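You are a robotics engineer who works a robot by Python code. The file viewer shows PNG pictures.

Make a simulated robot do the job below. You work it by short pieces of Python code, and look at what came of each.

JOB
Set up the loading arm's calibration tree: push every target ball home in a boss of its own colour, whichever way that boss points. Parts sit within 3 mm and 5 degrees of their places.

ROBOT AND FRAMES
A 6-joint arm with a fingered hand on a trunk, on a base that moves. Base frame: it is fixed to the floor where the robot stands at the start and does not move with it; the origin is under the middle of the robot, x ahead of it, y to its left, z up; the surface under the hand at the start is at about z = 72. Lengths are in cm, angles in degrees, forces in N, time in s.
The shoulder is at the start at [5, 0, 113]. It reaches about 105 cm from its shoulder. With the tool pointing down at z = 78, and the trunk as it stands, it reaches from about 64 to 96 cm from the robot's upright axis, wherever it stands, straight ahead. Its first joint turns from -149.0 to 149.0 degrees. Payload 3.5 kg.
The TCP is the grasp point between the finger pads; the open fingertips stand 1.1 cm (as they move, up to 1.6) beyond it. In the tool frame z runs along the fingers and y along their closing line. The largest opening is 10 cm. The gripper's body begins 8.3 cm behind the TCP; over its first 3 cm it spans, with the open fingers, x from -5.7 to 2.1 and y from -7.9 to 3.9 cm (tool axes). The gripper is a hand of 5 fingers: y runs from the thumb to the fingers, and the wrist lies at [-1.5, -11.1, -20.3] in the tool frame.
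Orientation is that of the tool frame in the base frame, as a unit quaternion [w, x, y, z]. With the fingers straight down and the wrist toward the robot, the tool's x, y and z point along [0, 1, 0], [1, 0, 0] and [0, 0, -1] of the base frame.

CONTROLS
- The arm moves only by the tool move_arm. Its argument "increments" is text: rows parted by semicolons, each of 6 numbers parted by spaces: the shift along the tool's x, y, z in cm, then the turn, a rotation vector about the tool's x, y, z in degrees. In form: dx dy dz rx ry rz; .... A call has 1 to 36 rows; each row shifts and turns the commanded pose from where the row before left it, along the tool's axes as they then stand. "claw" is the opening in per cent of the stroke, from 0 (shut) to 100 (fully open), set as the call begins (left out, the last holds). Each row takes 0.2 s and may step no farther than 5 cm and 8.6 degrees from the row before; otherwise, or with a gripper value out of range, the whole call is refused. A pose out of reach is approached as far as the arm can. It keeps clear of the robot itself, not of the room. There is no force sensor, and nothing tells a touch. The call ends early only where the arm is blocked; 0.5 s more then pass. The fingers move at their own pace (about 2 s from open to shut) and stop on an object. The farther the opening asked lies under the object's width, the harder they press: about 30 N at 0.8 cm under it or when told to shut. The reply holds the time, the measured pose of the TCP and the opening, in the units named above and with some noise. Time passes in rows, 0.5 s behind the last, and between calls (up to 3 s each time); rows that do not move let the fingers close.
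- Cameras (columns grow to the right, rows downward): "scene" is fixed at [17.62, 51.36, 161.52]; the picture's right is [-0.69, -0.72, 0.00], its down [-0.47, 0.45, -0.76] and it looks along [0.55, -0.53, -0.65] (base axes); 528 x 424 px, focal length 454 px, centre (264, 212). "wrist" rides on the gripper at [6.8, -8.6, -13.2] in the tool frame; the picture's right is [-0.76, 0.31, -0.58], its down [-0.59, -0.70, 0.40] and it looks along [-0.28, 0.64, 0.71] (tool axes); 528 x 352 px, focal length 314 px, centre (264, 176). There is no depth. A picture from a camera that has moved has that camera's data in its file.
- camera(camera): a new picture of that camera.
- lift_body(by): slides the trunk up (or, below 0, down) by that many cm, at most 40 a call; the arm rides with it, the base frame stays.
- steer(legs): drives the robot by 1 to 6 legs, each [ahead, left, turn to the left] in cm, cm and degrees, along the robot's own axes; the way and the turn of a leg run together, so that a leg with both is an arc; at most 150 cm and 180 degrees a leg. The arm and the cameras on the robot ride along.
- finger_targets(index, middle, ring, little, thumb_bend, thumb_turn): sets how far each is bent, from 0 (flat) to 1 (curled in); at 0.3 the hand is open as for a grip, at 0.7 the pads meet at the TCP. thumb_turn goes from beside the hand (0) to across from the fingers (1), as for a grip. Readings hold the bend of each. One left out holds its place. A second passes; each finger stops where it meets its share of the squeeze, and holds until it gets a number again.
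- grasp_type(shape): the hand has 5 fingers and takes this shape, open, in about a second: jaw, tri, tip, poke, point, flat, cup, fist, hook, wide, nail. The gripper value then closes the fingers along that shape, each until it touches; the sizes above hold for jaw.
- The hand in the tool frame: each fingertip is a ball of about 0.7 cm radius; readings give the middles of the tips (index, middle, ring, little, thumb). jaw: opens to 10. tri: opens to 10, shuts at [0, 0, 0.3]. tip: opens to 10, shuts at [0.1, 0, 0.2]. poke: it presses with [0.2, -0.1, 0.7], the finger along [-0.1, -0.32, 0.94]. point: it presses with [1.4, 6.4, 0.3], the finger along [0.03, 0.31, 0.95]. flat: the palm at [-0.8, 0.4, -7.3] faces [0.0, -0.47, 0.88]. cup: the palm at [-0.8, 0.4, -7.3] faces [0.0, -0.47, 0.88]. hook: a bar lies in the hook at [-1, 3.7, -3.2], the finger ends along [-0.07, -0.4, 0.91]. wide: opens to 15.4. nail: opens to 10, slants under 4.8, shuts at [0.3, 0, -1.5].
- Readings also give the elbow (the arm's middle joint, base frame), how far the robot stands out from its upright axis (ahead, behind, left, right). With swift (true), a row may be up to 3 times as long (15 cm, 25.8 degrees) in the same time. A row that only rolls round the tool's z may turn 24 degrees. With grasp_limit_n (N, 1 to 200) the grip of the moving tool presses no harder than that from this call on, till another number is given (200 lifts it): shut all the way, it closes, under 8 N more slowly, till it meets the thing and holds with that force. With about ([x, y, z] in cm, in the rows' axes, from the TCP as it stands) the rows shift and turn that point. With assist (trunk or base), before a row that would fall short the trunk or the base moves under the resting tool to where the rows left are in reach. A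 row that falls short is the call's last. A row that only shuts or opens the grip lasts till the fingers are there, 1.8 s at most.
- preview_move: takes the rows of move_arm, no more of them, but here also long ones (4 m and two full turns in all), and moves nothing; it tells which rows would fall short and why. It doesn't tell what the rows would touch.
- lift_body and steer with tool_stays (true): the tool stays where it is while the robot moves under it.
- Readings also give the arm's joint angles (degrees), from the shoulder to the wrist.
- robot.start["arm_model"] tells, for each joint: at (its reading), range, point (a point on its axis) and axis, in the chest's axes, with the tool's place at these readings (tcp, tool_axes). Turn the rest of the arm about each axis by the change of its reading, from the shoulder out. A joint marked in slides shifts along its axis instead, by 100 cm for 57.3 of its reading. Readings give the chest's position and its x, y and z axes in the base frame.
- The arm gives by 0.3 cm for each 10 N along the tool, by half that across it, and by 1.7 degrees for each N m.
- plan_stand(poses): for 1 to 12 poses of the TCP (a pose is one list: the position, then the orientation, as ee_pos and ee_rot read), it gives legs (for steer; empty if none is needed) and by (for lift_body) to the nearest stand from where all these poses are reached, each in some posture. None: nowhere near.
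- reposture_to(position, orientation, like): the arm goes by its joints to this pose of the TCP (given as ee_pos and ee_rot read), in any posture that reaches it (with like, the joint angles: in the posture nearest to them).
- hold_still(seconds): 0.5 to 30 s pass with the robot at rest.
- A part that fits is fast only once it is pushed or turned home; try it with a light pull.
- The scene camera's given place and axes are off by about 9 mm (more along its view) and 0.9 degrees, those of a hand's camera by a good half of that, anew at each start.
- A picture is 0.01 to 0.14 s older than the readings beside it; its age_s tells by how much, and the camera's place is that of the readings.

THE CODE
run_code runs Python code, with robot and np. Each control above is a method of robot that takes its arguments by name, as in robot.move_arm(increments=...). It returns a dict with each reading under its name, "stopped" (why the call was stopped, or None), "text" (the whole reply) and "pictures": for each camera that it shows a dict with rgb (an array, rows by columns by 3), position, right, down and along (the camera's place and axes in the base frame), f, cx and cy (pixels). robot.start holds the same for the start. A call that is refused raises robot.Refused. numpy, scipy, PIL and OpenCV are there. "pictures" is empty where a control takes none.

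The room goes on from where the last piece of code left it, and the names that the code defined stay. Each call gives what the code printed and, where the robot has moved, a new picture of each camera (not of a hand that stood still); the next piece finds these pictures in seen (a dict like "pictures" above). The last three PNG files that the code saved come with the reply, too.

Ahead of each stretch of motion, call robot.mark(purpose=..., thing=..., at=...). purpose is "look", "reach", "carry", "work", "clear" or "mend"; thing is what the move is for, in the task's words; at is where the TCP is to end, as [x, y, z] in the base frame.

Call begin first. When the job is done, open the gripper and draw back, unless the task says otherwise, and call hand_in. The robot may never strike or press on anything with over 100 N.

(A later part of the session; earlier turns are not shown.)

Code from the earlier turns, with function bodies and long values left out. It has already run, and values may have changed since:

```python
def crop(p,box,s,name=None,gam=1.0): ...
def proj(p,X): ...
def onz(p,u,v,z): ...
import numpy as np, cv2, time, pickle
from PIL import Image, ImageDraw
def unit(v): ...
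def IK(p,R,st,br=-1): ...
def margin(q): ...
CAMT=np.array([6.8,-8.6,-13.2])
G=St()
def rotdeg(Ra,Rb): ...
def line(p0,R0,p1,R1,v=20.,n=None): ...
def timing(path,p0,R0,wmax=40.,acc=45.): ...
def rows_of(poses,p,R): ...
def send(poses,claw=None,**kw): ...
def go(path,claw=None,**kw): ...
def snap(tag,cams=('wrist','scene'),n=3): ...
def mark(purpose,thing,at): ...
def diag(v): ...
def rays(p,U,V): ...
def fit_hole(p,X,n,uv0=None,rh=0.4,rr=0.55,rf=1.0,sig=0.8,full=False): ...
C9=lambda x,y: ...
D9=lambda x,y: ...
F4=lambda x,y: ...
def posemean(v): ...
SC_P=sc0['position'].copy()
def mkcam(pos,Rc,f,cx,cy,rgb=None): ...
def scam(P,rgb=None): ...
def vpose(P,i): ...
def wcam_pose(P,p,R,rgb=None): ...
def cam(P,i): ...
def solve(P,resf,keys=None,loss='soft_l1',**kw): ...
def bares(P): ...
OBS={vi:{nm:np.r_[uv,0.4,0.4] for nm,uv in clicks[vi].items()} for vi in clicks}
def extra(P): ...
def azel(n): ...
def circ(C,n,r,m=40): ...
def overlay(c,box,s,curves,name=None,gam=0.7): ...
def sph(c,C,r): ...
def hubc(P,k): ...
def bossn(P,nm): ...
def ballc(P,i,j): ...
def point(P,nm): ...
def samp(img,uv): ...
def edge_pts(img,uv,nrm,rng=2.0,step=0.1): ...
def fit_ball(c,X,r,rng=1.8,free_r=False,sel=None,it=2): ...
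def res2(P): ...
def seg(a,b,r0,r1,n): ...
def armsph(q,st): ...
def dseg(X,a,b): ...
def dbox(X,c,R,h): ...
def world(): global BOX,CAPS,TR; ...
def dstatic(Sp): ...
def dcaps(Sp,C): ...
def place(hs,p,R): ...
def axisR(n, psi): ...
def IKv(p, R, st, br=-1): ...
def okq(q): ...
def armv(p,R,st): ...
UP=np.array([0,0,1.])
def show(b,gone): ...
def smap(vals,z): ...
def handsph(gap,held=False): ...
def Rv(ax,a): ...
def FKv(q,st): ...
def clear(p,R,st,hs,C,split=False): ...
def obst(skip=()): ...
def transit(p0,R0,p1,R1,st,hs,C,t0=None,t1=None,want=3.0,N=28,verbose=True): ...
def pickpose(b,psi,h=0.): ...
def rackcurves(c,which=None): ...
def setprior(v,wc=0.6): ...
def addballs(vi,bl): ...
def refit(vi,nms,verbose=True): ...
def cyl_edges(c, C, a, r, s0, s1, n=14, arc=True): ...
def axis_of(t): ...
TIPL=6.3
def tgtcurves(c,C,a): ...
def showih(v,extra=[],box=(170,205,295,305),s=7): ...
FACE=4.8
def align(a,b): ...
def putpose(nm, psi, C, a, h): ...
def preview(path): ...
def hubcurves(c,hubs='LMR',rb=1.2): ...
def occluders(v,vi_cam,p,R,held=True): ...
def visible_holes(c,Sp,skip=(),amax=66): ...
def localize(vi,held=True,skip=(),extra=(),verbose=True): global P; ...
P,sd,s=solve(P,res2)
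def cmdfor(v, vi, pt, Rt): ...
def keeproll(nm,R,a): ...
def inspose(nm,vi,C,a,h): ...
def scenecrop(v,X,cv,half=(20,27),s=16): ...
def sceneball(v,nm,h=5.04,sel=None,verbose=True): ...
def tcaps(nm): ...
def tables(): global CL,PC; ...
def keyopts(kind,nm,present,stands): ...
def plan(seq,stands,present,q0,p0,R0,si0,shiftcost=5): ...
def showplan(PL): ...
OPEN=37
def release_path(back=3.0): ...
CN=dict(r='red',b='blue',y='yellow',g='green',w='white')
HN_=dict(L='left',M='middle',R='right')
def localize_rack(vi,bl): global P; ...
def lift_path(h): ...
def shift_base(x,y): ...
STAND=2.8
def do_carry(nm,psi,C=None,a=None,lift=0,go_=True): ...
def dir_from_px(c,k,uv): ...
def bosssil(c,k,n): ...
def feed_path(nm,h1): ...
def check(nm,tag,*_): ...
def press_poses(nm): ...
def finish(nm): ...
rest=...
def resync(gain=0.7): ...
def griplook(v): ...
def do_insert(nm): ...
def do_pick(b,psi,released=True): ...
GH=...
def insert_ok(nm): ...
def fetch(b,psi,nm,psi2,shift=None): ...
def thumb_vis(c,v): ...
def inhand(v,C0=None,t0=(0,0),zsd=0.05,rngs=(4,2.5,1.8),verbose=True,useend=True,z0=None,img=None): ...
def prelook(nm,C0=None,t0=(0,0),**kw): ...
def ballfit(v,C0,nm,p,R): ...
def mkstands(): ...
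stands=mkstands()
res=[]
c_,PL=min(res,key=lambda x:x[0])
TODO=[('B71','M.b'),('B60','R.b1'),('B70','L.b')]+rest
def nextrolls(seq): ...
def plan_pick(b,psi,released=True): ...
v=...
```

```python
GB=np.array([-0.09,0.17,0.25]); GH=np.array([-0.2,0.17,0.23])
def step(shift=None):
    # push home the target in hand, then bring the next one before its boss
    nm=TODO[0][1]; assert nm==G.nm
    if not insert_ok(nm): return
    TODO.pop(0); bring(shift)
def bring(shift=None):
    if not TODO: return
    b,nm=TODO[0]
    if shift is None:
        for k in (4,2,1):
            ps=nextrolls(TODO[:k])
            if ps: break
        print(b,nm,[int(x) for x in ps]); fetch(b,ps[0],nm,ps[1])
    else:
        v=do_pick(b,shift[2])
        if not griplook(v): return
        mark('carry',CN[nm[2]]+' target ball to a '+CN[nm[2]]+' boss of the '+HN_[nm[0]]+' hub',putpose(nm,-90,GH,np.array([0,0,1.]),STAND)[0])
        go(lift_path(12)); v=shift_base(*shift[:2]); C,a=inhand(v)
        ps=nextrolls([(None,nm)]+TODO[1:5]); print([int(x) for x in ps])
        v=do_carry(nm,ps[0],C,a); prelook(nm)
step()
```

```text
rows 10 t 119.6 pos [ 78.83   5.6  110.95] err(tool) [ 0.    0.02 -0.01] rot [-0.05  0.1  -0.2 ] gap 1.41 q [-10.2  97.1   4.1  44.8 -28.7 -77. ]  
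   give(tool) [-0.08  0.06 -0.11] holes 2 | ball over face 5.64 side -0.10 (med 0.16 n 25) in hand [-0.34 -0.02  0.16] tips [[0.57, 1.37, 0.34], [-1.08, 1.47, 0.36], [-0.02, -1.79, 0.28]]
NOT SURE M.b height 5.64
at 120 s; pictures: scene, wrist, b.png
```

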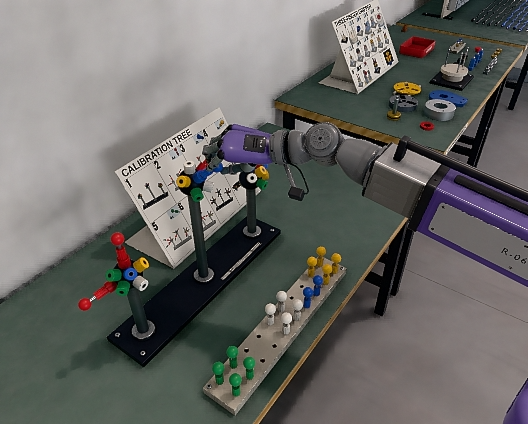

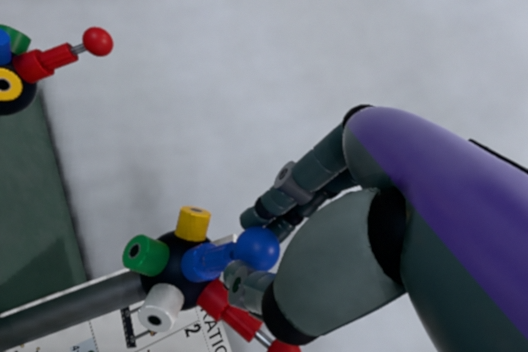

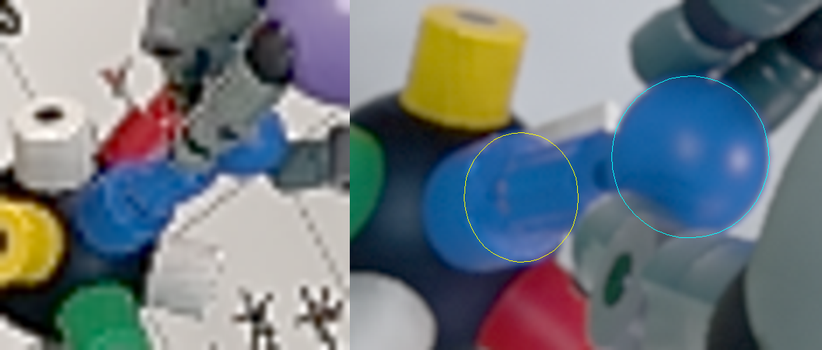

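```python
nm='M.b'; vi=len(G.views)-1; v=G.views[vi]; p,R=localize(vi,skip=[nm]); c=cam(P,vi)
n=bossn(P,nm);F=hubc(P,'M')+n*FACE
i1=overlay(c,(180,215,290,295),8,tgtcurves(c,F+n*5.62,-n)[:3]+[(circ(F,n,0.55),'yellow')],gam=0.7); i2=crop(c,(180,215,290,295),8,gam=0.7)
Image.fromarray(np.concatenate([i1,i2],1)).save('a.png')
scenecrop(v,F+n*2,tgtcurves(scam(P),F+n*5.62,-n)[:3],half=(20,16),s=20).save('b.png')
print(G.log[-1]['joint angles'],G.log[-2]['joint angles'],IK(G.pc,G.Rc,G.stand))
```

```text
M.g res [-0.    0.02] rms 3.7 con 85 ang 53 
   M.w2 res [ 0.   -0.01] rms 4.0 con 237 ang 56 
   true-cmd (tool) [ 0.01 -0.02 -0.03] [-0.05  0.15 -0.01] holes 2
[-10.2, 97.1, 0.0, 4.1, 44.8, -28.7, -77.0] [-9.6, 99.7, 0.0, 2.8, 44.7, -31.8, -75.6] [-10.23  97.02   4.17  44.38 -28.55 -76.6 ]
at 120 s; pictures: a.png, b.png
```

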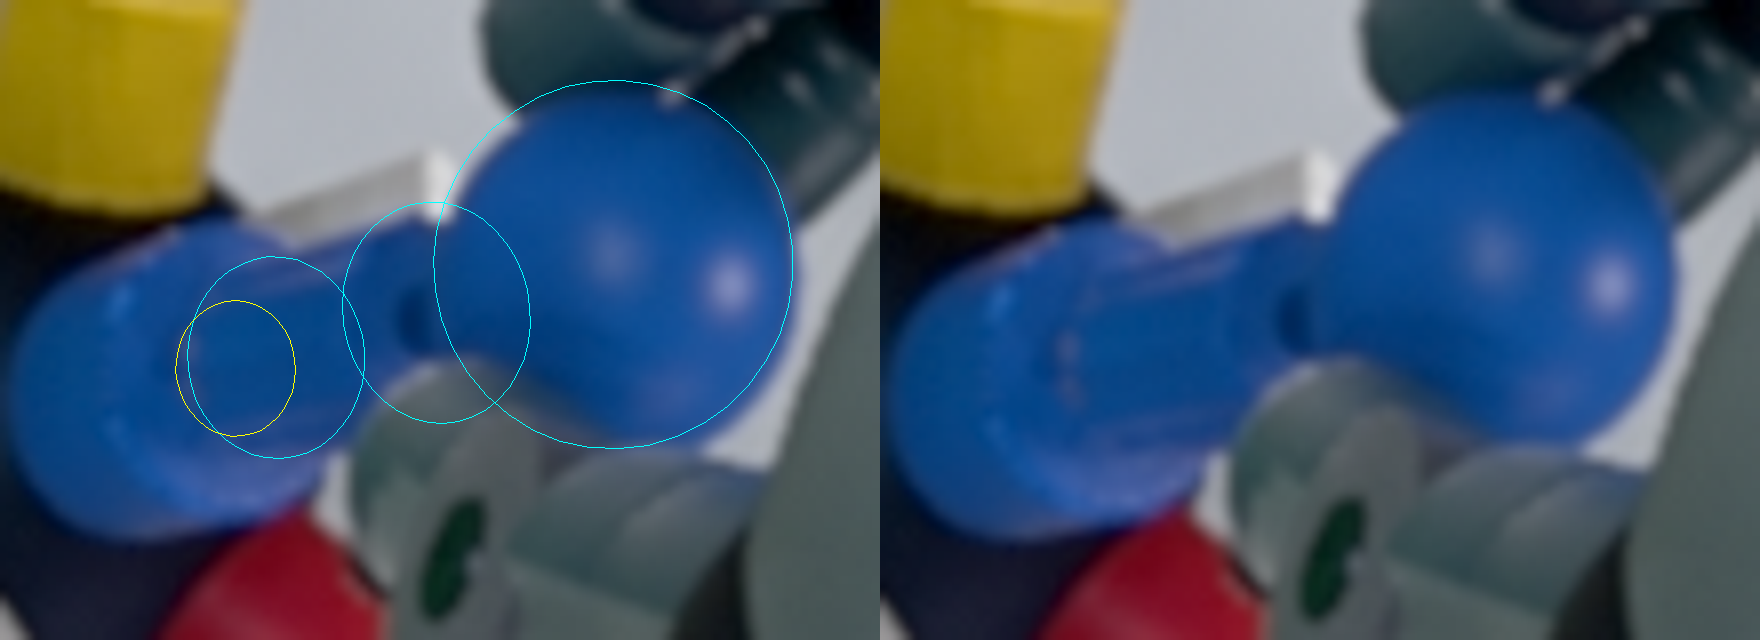

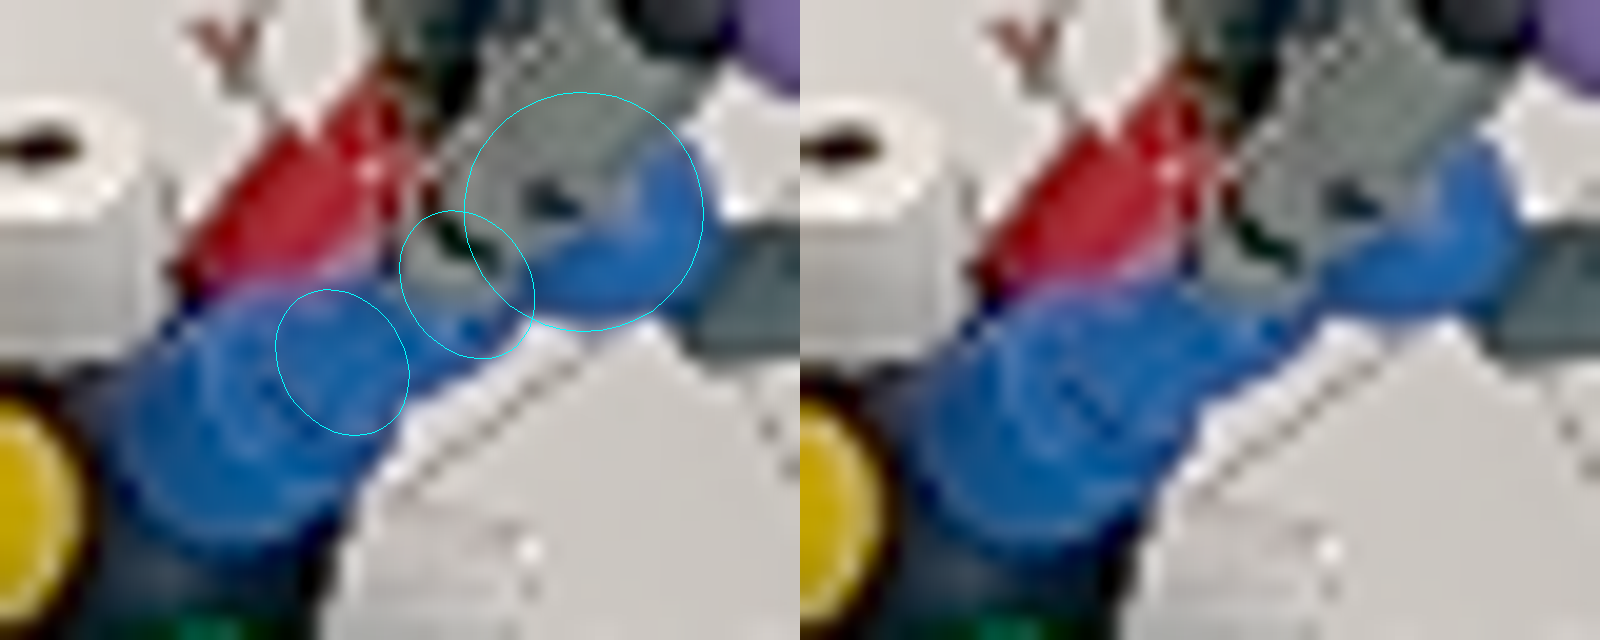

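```python
OBS.pop(vi); P.pop(('v',vi))
n=bossn(P,nm); pb=G.pc-n*1.3+G.Rc@np.array([0.03,0.06,0])
mark('work','push the blue target ball home and try it',pb)
r=go(line(G.pc,G.Rc,pb,G.Rc,v=3))
v,h=check(nm,'push')
```

```text
rows 4 t 120.9 pos [ 79.63   5.85 110.01] err(tool) [ 0.14 -0.08 -0.07] rot [-0.05  0.1  -0.2 ] gap 1.31 q [-10.3  96.1   4.6  46.1 -28.  -78.5]  
   give(tool) [ 0.05 -0.01 -0.15] holes 2 | ball over face 5.07 side 0.01 (med 0.20 n 18) in hand [-0.45  0.03 -0.54] tips [[0.54, 1.13, 0.27], [-1.1, 1.44, 0.33], [0.0, -1.45, 0.15]]
at 121 s; pictures: scene, wrist, a.png
```

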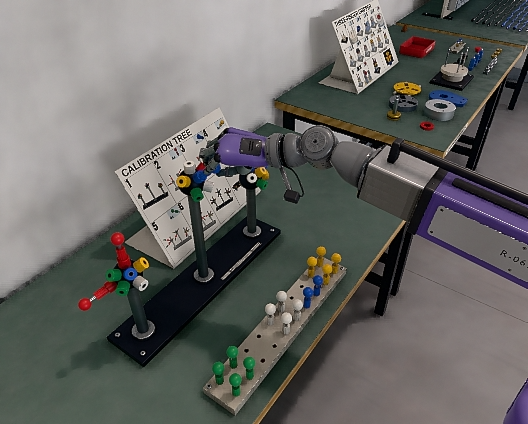

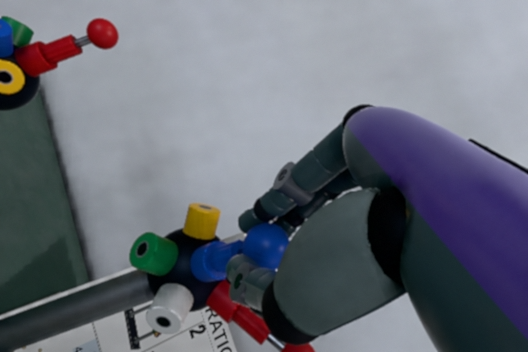

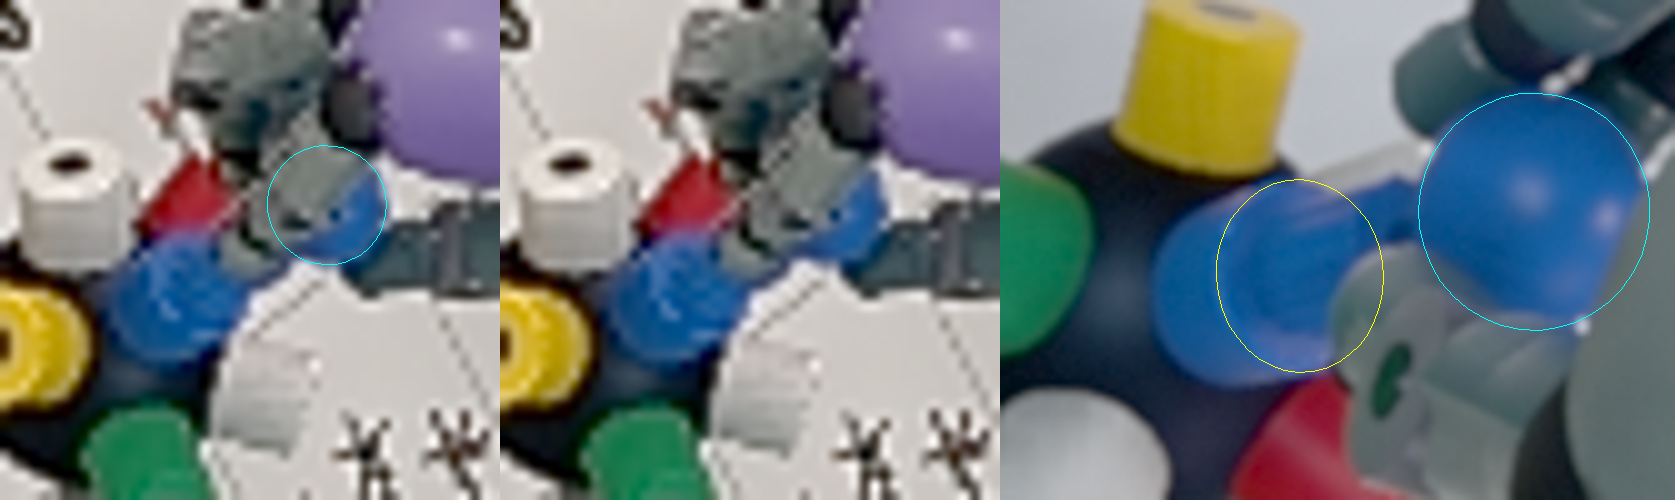

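```python
r=send([(G.pc+n*0.3,G.Rc),(G.pc+n*0.55,G.Rc)])
v,h=check(nm,'pull')
```

```text
rows 2 t 121.8 pos [ 79.56   5.79 110.23] err(tool) [ 0.05 -0.01  0.27] rot [-0.09  0.27 -0.17] gap 1.28 q [-10.2  96.3   4.5  45.8 -28.2 -78.1]  
   give(tool) [0.04 0.02 0.25] holes 2 | ball over face 5.06 side 0.03 (med 0.27 n 21) in hand [-0.41  0.04 -0.38] tips [[0.6, 1.29, 0.27], [-1.05, 1.48, 0.34], [0.13, -1.74, 0.31]]
at 122 s; pictures: scene, wrist, a.png
```

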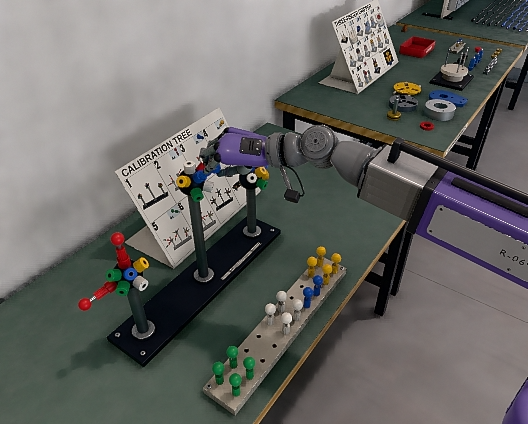

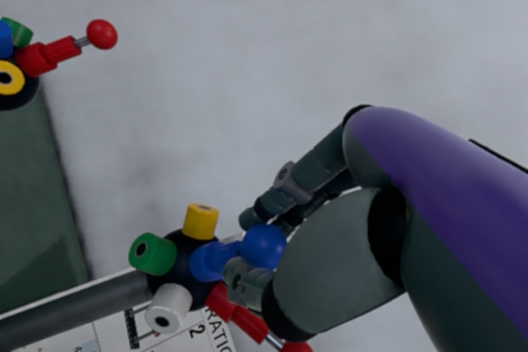

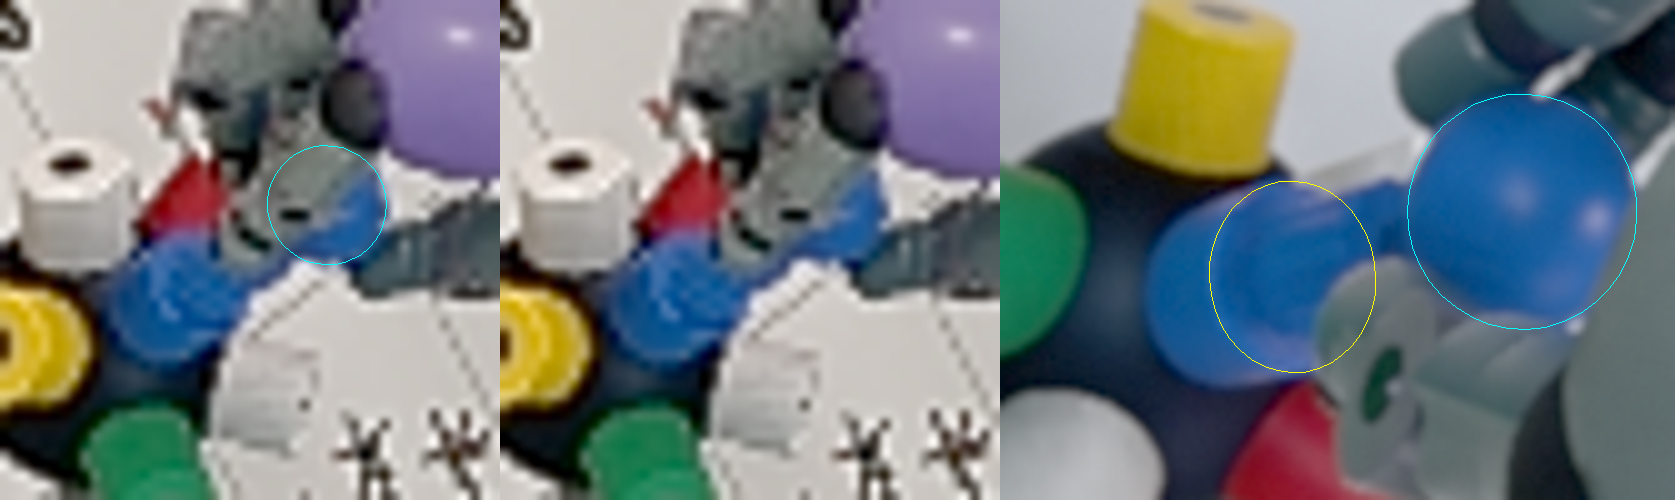

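```python
finish('M.b'); resync(); TODO.pop(0)
BALLH=5.07; HPUSH=BALLH-0.68-TIPL; HPULL=BALLH+0.33-TIPL
def do_insert(nm):
    C,a=G.ih; pa,Ra=inspose(nm,G.vpre,C,a,0.9); pb,pc_,Rb=press_poses(nm)
    assert np.linalg.norm(np.cross(pa-G.pc,G.Rc[:,2]))<1.0
    poses=timing(line(G.pc,G.Rc,pa,Ra,v=6)+line(pa,Ra,pb,Rb,v=3),G.pc,G.Rc)+[(pb,Rb)]*2+[((pb+pc_)/2,Rb),(pc_,Rb)]
    assert min(margin(IK(p,R,G.stand)).min() for p,R in poses)>0.2
    mark('work','push the '+CN[nm[2]]+' target ball home and try it',inspose(nm,G.vpre,C,a,BALLH-TIPL)[0])
    r=send(poses); return check(nm,'pull')
bring()
```

```text
B60 R.b1 [-40, -30, -50, -90, -50, 0, -50, -30]
transit len 38 (direct 36) rot 47 (direct 47) clear [ 1.5  2.2  2.5  3.1  4.   5.6  6.5  8.4 10.7 12.1  9.5  6.5  4.1  2.2] min 1.5 margin [136.5  37.6   1.9 121.9  55.6  97.9] bend max -29
pick B60 q [ -0.1  74.9   1.6  34.6 -54.7 -65.7] clear at rack 0.88
rows 1 t 123.4 pos [ 79.54   5.72 110.41] err(tool) [-0.14  0.08  0.07] rot [-0.28  0.07 -0.1 ] gap 3.44 q [-10.2  96.5   4.4  45.7 -28.2 -78. ]  
rows 14 t 126.6 pos [60.77 -4.98 79.64] err(tool) [ 0.11 -0.25 -0.15] rot [-0.07  0.15 -0.04] gap 3.44 q [ -0.1  75.    1.4  34.7 -54.8 -65.7]  
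ball in open hand [-0.12  0.39  0.29] med 0.11 n 39 by readings [-0.11  0.28  0.29]
rows 1 t 128.0 pos [60.77 -4.97 79.67] err(tool) [ 0.12 -0.24 -0.18] rot [-0.11  0.04 -0.04] gap 1.44 q [ -0.1  75.1   1.4  34.6 -54.8 -65.7]  
tips [[0.63, 1.59, 0.35], [-1.04, 1.71, 0.4], [-0.07, -1.51, 0.21]]
in hand C [-0.19  0.29  0.23] tilt deg [ 0.54 -0.07] tip [-0.13  0.28  6.53] bias 0.21 med 0.20 n 26/36
grip ok
transit len 42 (direct 39) rot 17 (direct 10) clear [1.9 2.6 3.5 5.7 9.6 8.8 7.1 6.  4.7 3.2 3.1 3.3 3.2 2.3] min 1.8 margin [141.4  36.4   2.  130.7  39.8 108.6] bend max -57
q at standoff [  5.6 100.6  17.4  26.7 -74.8 -47.2] home [  5.6  97.2  17.   27.1 -71.7 -48.8]
rows 14 t 131.3 pos [ 90.21 -13.66 107.38] err(tool) [ 0.08  0.12 -0.23] rot [-0.01  0.26  0.1 ] gap 1.51 q [  5.5 100.9  17.4  26.7 -75.  -46.8]  
   R.y1 res [ 0.1  -0.05] rms 5.3 con 225 ang 37 
   R.w res [-0.02  0.11] rms 4.2 con 259 ang 46 
   R.b1 res [-0.08 -0.03] rms 3.5 con 95 ang 24 
   true-cmd (tool) [ 0.04  0.07 -0.13] [0.   0.14 0.08] holes 3
in hand C [-0.15  0.03  0.23] tilt deg [1.68 2.2 ] tip [0.03 0.27 6.52] bias 0.23 med 0.39 n 26/35
   tips [[0.6, 1.45, 0.42], [-1.14, 1.67, 0.36], [0.05, -1.66, 0.24]] tip-hole (tool) [ 0.29  0.18 -2.93] axis off 2.9
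at 131 s; pictures: scene, wrist, a.png
```

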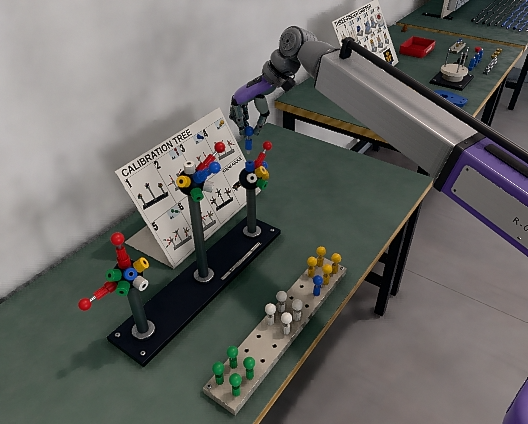

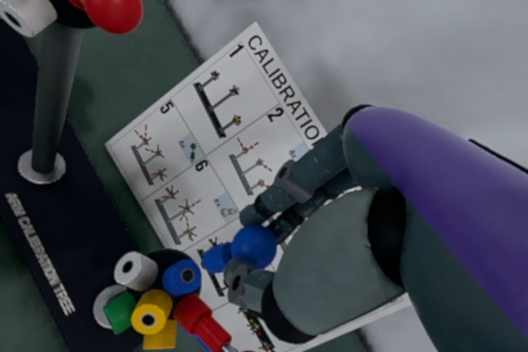

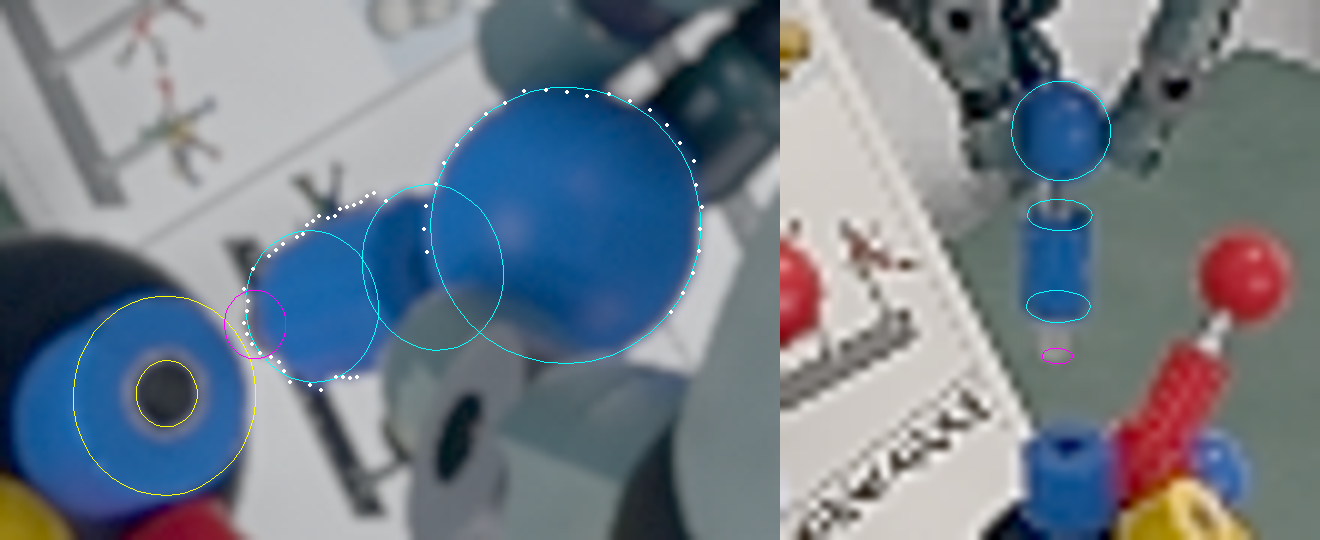

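```python
step()
```

```text
rows 12 t 134.0 pos [ 90.41 -13.99 103.3 ] err(tool) [-0.23 -0.02  0.02] rot [-0.    0.29 -0.02] gap 1.15 q [  4.9  98.3  17.2  24.2 -72.8 -47.8]  
   give(tool) [-0.12 -0.07  0.16] holes 2 | ball over face 6.23 side -0.09 (med 0.22 n 14) in hand [-0.13  0.01 -0.76] tips [[0.54, 1.31, 0.3], [-1.12, 1.27, 0.31], [-0.02, -1.48, 0.34]]
NOT SURE R.b1 height 6.23
at 134 s; pictures: scene, wrist, b.png
```

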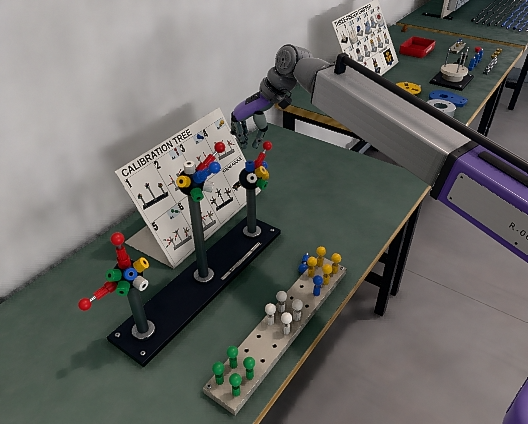

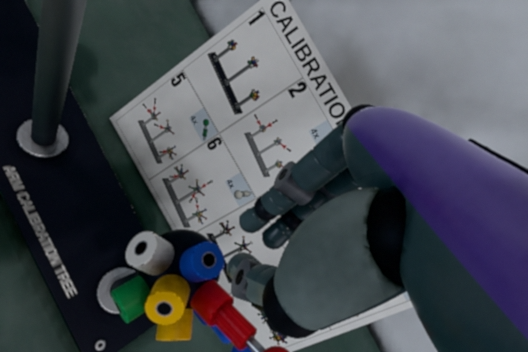

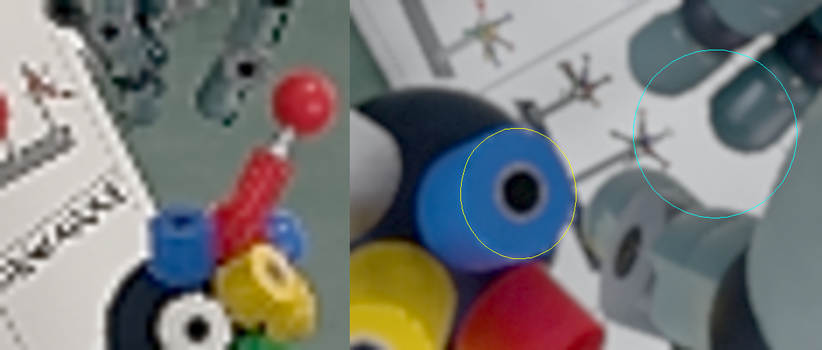

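```python
v=snap('lost',n=6); setprior(v)
cs=scam(P,v['scene']['rgb'])
crop(cs,(280,235,350,300),16,'a.png',gam=0.6)
print(G.log[-1])
```

```text
{'stopped': None, 'clock': 134.0, 'ee_pos': [90.41, -13.99, 103.3], 'ee_rot': [0.004, 0.421, 0.907, -0.023], 'finger_gap': 1.15, 'shape': 'jaw', 'bend': [0.65, 0.65, 0.65, 0.66, 0.65, 1.0], 'fingertips': [[0.54, 1.31, 0.3], [-1.12, 1.27, 0.31], [-2.81, 1.45, 0.01], [-4.32, 1.5, -1.07], [-0.02, -1.48, 0.34]], 'joint angles': [4.9, 98.3, 0.0, 17.2, 24.2, -72.8, -47.8], 'elbow': [72.84, -20.54, 122.63], "joints allow a turn about the tool's z of": [110.0, -20.0], 'trunk travel left (down, up)': [-62.5, 8.5], 'robot x, y, heading': [0.87, -14.37, -0.3], 'stands out': [95.2, 34.3, 31.0, 31.0], 'chest position': [1.21, -14.28, 112.96], 'chest axes': [[1.0, -0.0052, -0.0012], [0.0052, 1.0, -0.0005], [0.0012, 0.0005, 1.0]]}
at 134 s; pictures: a.png
```

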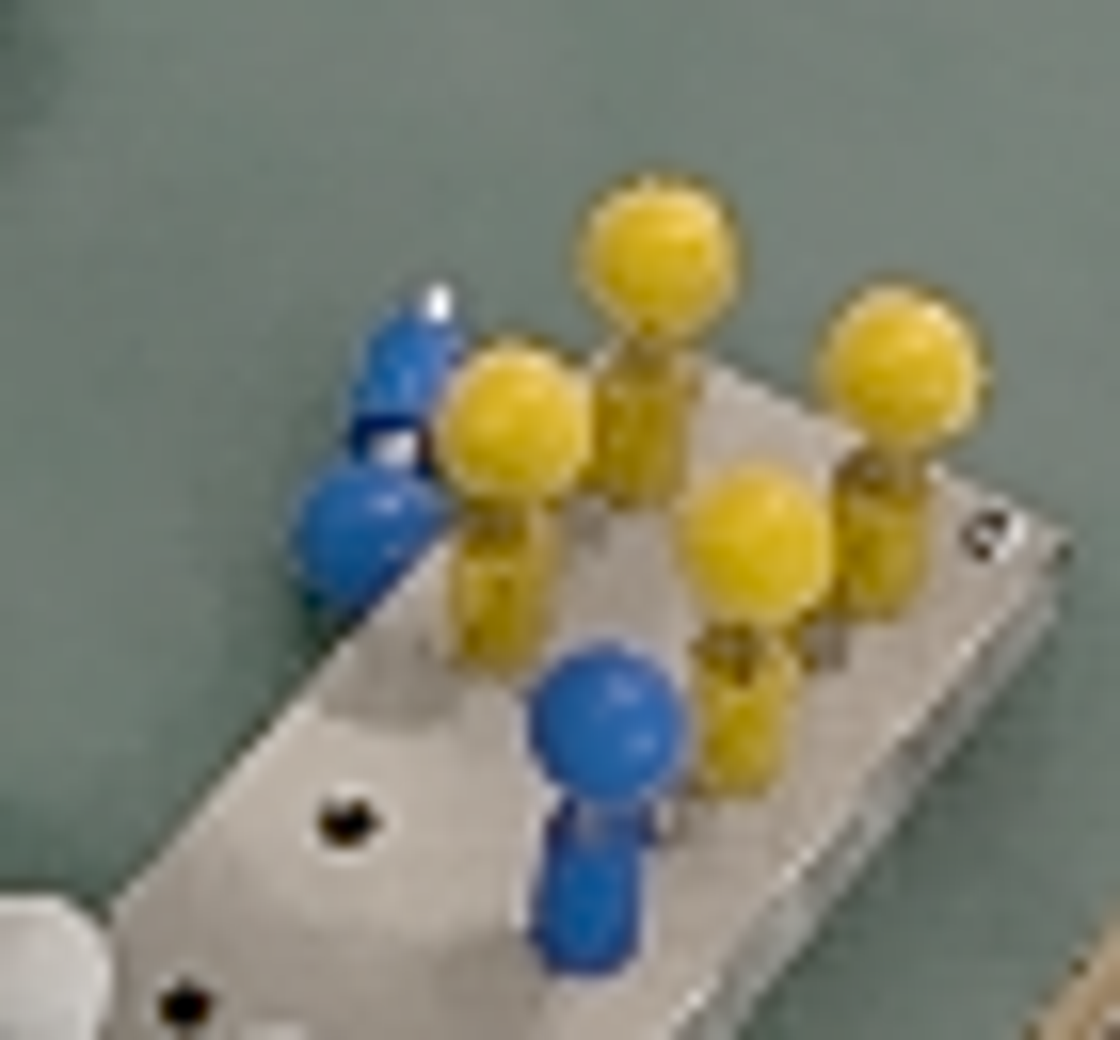

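```python
cs=cam(P,'scene')
Bf=onz(cs,303.25,268.25,73.2); Tf=onz(cs,307.3,253.9,72.7); print(Bf,Tf,np.linalg.norm(Tf-Bf),'rack frame',TR.T@(Bf-P['rack'][:3]),TR.T@(Tf-Bf))
vi=G.vpre; v=G.views[vi]; p,R=vpose(P,vi)
rgb=v['wrist']['rgb']; bl=(rgb[...,2]-0.5*(rgb[...,0]+rgb[...,1]))[...,None]*np.ones(3)
for z0 in (0.23,0.45): inhand(v,z0=z0); inhand(v,z0=z0,img=bl)
C,a=inhand(v)
i1=showih(v,box=(190,220,285,290),s=9); i2=crop(v['wrist'],(190,220,285,290),9,gam=0.5)
Image.fromarray(np.concatenate([i1,i2],1)).save('a.png')
scenecrop(v,p+R@(C+a*4),tgtcurves(scam(P),p+R@C,R@a),half=(14,22),s=22).save('b.png')
cs=scam(P); print('scene px per tool cm',[ (proj(cs,p+R[:,k])-proj(cs,p)).round(2) for k in range(3)])
for u in G.views[4:]:
    if u['tag'].split()[0] in('pre','open','pull','in'): print(u['tag'].ljust(11),(u['q']-IK(u['pc'],u['Rc'],u['st'])).round(2),u['q'].round())
```

```text
[ 70.86 -14.3   73.2 ] [ 74.05 -19.56  72.7 ] 6.170310157080941 rack frame [  5.64 -17.96  -6.04] [ 2.21 -5.74 -0.5 ]
in hand C [-0.15  0.03  0.23] tilt deg [1.68 2.2 ] tip [0.03 0.27 6.52] bias 0.23 med 0.39 n 26/35
in hand C [-0.14  0.01  0.23] tilt deg [0.29 3.41] tip [-0.11  0.38  6.52] bias -0.14 med 0.24 n 25/37
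in hand C [-0.26  0.16  0.45] tilt deg [2.01 1.77] tip [-0.04  0.36  6.74] bias 0.45 med 0.34 n 26/36
in hand C [-0.25  0.14  0.45] tilt deg [0.6  2.97] tip [-0.18  0.46  6.74] bias 0.06 med 0.22 n 26/37
in hand C [-0.15  0.03  0.23] tilt deg [1.68 2.2 ] tip [0.03 0.27 6.52] bias 0.23 med 0.39 n 26/35
scene px per tool cm [array([-0.52,  2.03]), array([-4.08, -0.18]), array([0.11, 3.64])]
pre B21     [-0.   -0.16 -0.02  0.38  0.22 -0.36] [ -6.  79.   2.  30. -54. -55.]
pre L.r1    [-0.04  0.11  0.05  0.05 -0.04  0.1 ] [-14. 100.  15.  21. -68. -36.]
in L.r1     [ 0.03  0.06  0.06  0.28 -0.16  0.04] [-14.  98.  15.  22. -67. -37.]
pull L.r1   [-0.12 -0.08  0.07  0.25 -0.14  0.13] [-14.  98.  15.  22. -66. -37.]
pre L.r2    [0.02 0.05 0.06 0.17 0.17 0.16] [-29.  80.  17. -69. -83. -32.]
pre L.r2    [-0.09  0.16 -0.02 -0.14  0.04 -0.06] [-25.  76.  17. -77. -89. -30.]
in L.r2     [-0.01  0.09 -0.1   0.1   0.16 -0.14] [-23.  76.  16. -77. -87. -30.]
pull L.r2   [ 0.09  0.17 -0.    0.05  0.15 -0.16] [-22.  76.  16. -77. -86. -30.]
pull L.r2   [ 0.17  0.06 -0.06 -0.    0.15  0.  ] [-22.  76.  16. -77. -87. -30.]
pre R.r     [-0.05  0.4   0.04 -0.41  0.03  0.2 ] [ -3.  87.  11.  73. -66. -40.]
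pull R.r    [-0.39  0.06  0.04 -0.08  0.21  0.06] [ -5.  85.  11.  75. -63. -41.]
open B30    [ 0.08  0.15 -0.    0.12 -0.1  -0.  ] [-54.  77.   6.   6. -40.  -9.]
pre M.r     [-0.17  0.43 -0.04 -0.55  0.17  0.79] [-24.  95.   7.  59. -34. -14.]
pull M.r    [-0.12  0.1   0.07  0.05  0.06  0.01] [-27.  92.   7.  64. -29. -19.]
open B61    [-0.04  0.11 -0.21  0.19  0.19  0.12] [-42.  76.   3.   8. -39. -13.]
pre R.b2    [ 0.15 -0.07 -0.1   0.28 -0.05 -0.24] [  0.  70.  18.  99. -81.  -8.]
pull R.b2   [-0.16  0.05 -0.16  0.2   0.17 -0.19] [ -3.  70.  18. 100. -83.  -7.]
open B71    [ 0.04  0.09 -0.07  0.15 -0.13 -0.25] [-36.  76.   2.  22. -43. -37.]
pre M.b     [ 0.05 -0.   -0.1   0.42 -0.1  -0.65] [-10. 100.   3.  45. -32. -76.]
pull M.b    [ 0.09  0.13 -0.06  0.43 -0.23 -0.41] [-10.  97.   4.  45. -29. -77.]
pull M.b    [ 0.06 -0.16  0.19  0.73 -0.07 -0.72] [-10.  96.   4.  46. -28. -78.]
open B60    [ 0.07  0.1  -0.15  0.13 -0.17 -0.03] [ -0.  75.   1.  35. -55. -66.]
pre R.b1    [-0.05  0.26  0.09  0.05 -0.22  0.35] [  6. 101.  17.  27. -75. -47.]
pull R.b1   [ 0.1   0.13  0.1   0.27 -0.17  0.08] [  5.  98.  17.  24. -73. -48.]
at 134 s; pictures: a.png, b.png
```

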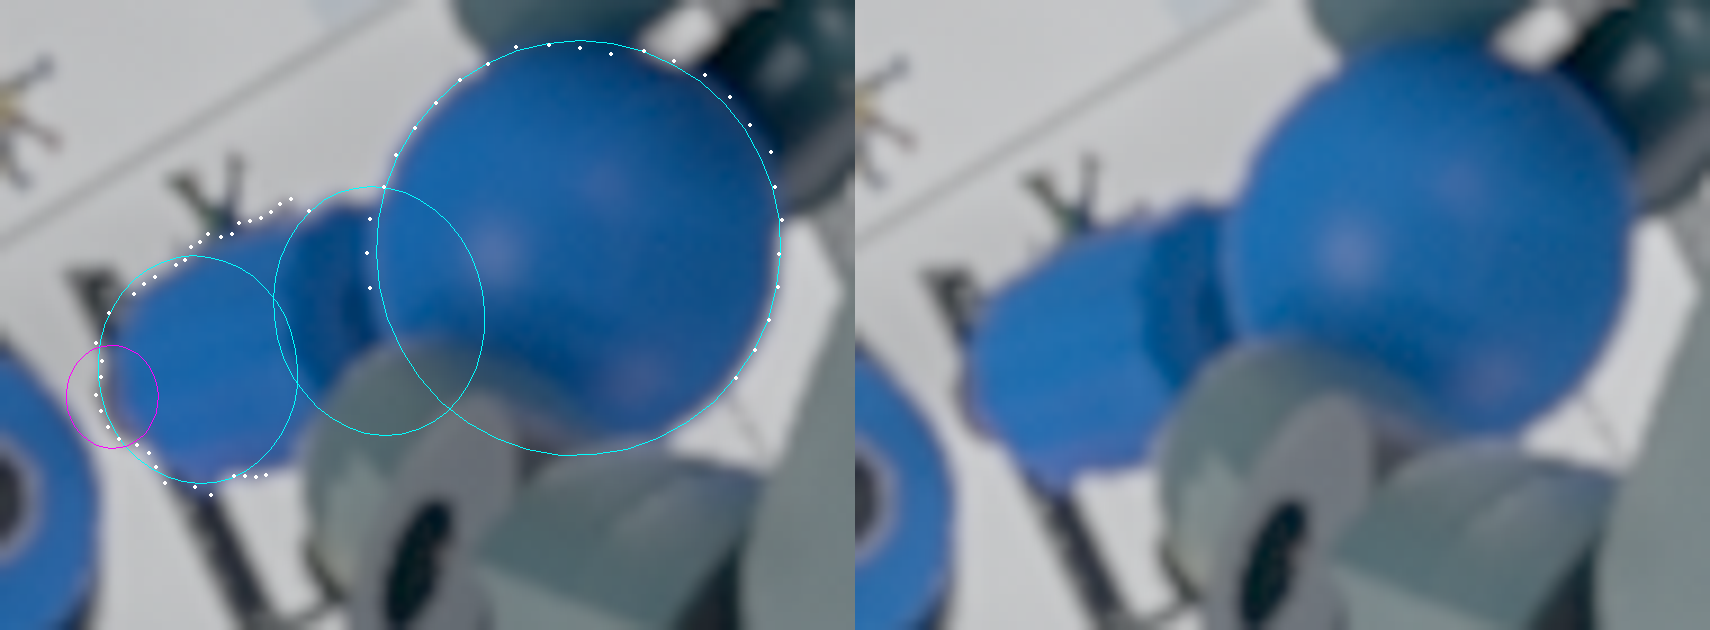

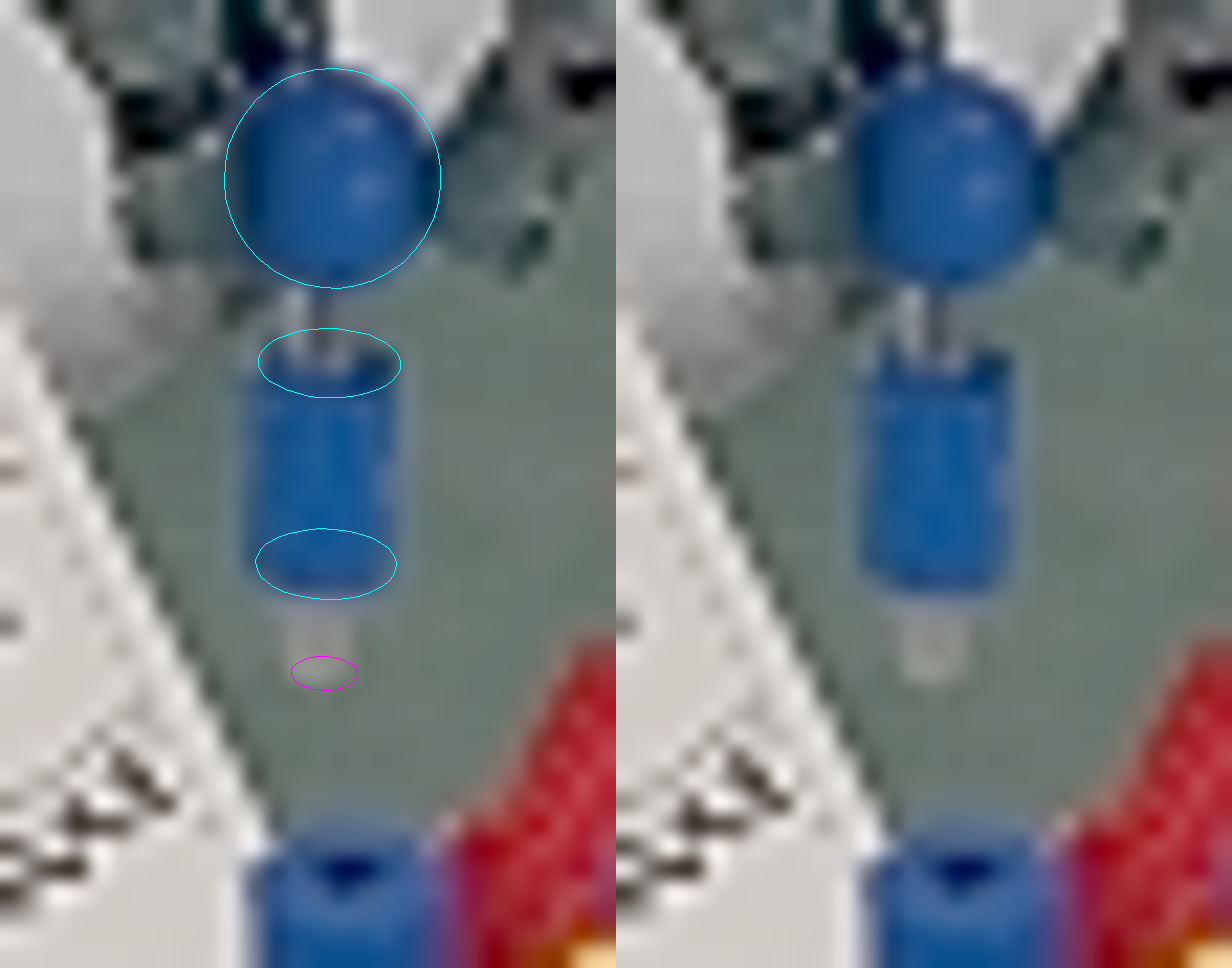

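```python
G.held=None; G.fallen=(Bf,unit(Tf-Bf))
def handside(gap,yr=5.7,held=None):
    hs=handsph(gap).copy(); ho=handsph(2*(yr-0.82)); hs[16:32]=ho[16:32]
    if held is not None:
        C,a=held; hs=np.r_[hs,[np.r_[C,1.2]],seg(C+a*2.9,C+a*4.5,0.85,0.85,3),seg(C+a*5.5,C+a*6,0.4,0.4,2)]
    return hs
def sidepose(nm,phi,C,a,h):
    n=bossn(P,nm); R=axisR(n,phi)@align(a,np.array([0,0,1.])); return hubc(P,nm[0])+n*(FACE+h)-R@(C+a*TIPL),R
def losclear(o,X,Sp):
    d=unit(o-X); w=Sp[:,:3]-X; t=np.maximum(w@d,0); return (np.linalg.norm(w-t[:,None]*d,axis=1)-Sp[:,3]).min()
for th in (5,15):
  aS=np.array([-np.cos(np.radians(th)),0,np.sin(np.radians(th))]); CS=np.array([0,0,0.3])-aS*3.35
  for nm,pres in [('R.b1',['L.b','L.y','M.y']),('L.b',['R.b1','R.y1','R.y2'])]:
    Cc=np.concatenate([tcaps(x) for x in list(G.present)+pres]); print(th,nm)
    for phi in range(-180,180,15):
        p,R=sidepose(nm,phi,CS,aS,BALLH-TIPL); hs=handside(1.6,7.0)
        cl=clear(p[None],R[None],G.stand,hs,Cc)[0]; m=np.ones(len(cl),bool); m[[0,1,8,9,32,33]]=False
        q=IK(p,R,G.stand); p2,_=sidepose(nm,phi,CS,aS,0.6); tip=hubc(P,nm[0])+bossn(P,nm)*5.5
        if cl[m].min()>0: print('  ',phi,'clear %.1f'%cl[m].min(),'sph',np.where(m)[0][cl[m].argmin()],'q',q.round(),'margin %.0f'%margin(q).min(),'scene los %.1f'%losclear(SC_P,tip,np.r_[place(hs,p2,R),armv(p2,R,G.stand)]),'wrist los %.1f'%losclear(p2+R@(CAMT+P['he'][:3]),tip,place(hs[:42],p2,R)))
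```

```text
5 R.b1
   105 clear 0.7 sph 10 q [ -12.   79.   11.  -93.  -53. -172.] margin 0 scene los -1.5 wrist los -0.5
   120 clear 0.6 sph 10 q [ -15.   80.   14.  -89.  -71. -173.] margin -1 scene los -0.4 wrist los -0.5
5 L.b
   -180 clear 1.0 sph 10 q [ -39.   84.   32.  -47. -142.  -97.] margin -27 scene los -2.7 wrist los -0.5
   -165 clear 0.9 sph 10 q [ -37.   86.   32.  -27. -141.  -82.] margin -26 scene los -6.2 wrist los -0.5
   -150 clear 0.9 sph 10 q [ -34.   88.   32.   -9. -138.  -69.] margin -23 scene los -2.5 wrist los -0.5
   -135 clear 0.4 sph 38 q [ -31.   90.   31.    7. -132.  -59.] margin -21 scene los 0.8 wrist los -0.5
   -15 clear 0.0 sph 19 q [-16.  78.  14. 102. -58. -67.] margin 9 scene los 0.4 wrist los -0.5
   0 clear 0.1 sph 18 q [-18.  74.  13. 123. -53. -82.] margin 11 scene los 0.5 wrist los -0.5
   15 clear 0.4 sph 16 q [-22.  70.  12. 147. -52. -99.] margin 12 scene los 0.6 wrist los -0.5
   30 clear 0.9 sph 11 q [ -26.   67.   13.  170.  -57. -114.] margin -6 scene los 0.8 wrist los -0.5
   90 clear 0.6 sph 65 q [ -42.   67.   20. -130.  -98. -138.] margin -2 scene los 0.5 wrist los -0.5
   105 clear 1.0 sph 11 q [ -43.   70.   23. -119. -109. -137.] margin -7 scene los 0.4 wrist los -0.5
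   120 clear 0.8 sph 10 q [ -44.   72.   25. -108. -118. -135.] margin -11 scene los 0.4 wrist los -0.5
   135 clear 0.8 sph 10 q [ -44.   75.   28.  -96. -127. -129.] margin -15 scene los 0.4 wrist los -0.5
   150 clear 0.9 sph 10 q [ -43.   78.   29.  -82. -134. -121.] margin -19 scene los 0.4 wrist los -0.5
   165 clear 1.0 sph 10 q [ -41.   81.   31.  -65. -139. -110.] margin -24 scene los 0.5 wrist los -0.5
15 R.b1
   -120 clear 0.2 sph 62 q [  -3.   85.   34.    1. -163.  -98.] margin -48 scene los -3.2 wrist los -0.5
   -105 clear 0.1 sph 61 q [   0.   85.   34.   35. -159.  -63.] margin -44 scene los -0.4 wrist los -0.5
   -60 clear 0.5 sph 65 q [   9.   85.   31.   70. -129.  -26.] margin -20 scene los 1.3 wrist los -0.5
   90 clear 0.1 sph 16 q [ -7.  81.   9. -81. -34. 169.] margin 3 scene los -0.1 wrist los -0.5
   105 clear 1.0 sph 10 q [-12.  82.  11. -81. -53. 172.] margin -0 scene los -1.3 wrist los -0.5
   120 clear 0.2 sph 57 q [-15.  82.  14. -80. -71. 175.] margin -3 scene los -1.3 wrist los -0.5
15 L.b
   -180 clear 1.2 sph 10 q [ -40.   85.   30.  -45. -136. -101.] margin -21 scene los -2.6 wrist los -0.5
   -165 clear 1.2 sph 10 q [ -38.   87.   31.  -28. -135.  -88.] margin -20 scene los -5.4 wrist los -0.5
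   -150 clear 1.2 sph 10 q [ -35.   89.   30.  -11. -132.  -76.] margin -20 scene los -2.0 wrist los -0.5
   -135 clear 0.6 sph 38 q [ -32.   91.   29.    3. -126.  -67.] margin -18 scene los 0.7 wrist los -0.5
   0 clear 0.1 sph 17 q [-20.  75.  11. 122. -43. -86.] margin 14 scene los 0.5 wrist los -0.5
   15 clear 0.5 sph 16 q [ -23.   71.   11.  150.  -43. -107.] margin 14 scene los 0.6 wrist los -0.5
   30 clear 1.2 sph 10 q [ -28.   68.   11.  176.  -49. -125.] margin -12 scene los 0.8 wrist los -0.5
   75 clear 1.1 sph 64 q [ -40.   67.   17. -134.  -82. -145.] margin 4 scene los 0.6 wrist los -0.5
   90 clear 1.2 sph 10 q [ -43.   69.   19. -123.  -93. -145.] margin -0 scene los 0.5 wrist los -0.5
   105 clear 1.2 sph 10 q [ -45.   71.   22. -112. -104. -143.] margin -5 scene los 0.4 wrist los -0.5
   120 clear 1.1 sph 10 q [ -45.   74.   24. -102. -114. -140.] margin -9 scene los 0.4 wrist los -0.5
   135 clear 1.1 sph 10 q [ -45.   77.   26.  -90. -122. -133.] margin -13 scene los 0.4 wrist los -0.5
   150 clear 1.2 sph 10 q [ -44.   80.   28.  -77. -129. -125.] margin -16 scene los 0.4 wrist los -0.5
   165 clear 1.2 sph 10 q [ -42.   82.   29.  -62. -133. -114.] margin -18 scene los 0.5 wrist los -0.5
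at 134 s; pictures: none, as the robot has not moved
```

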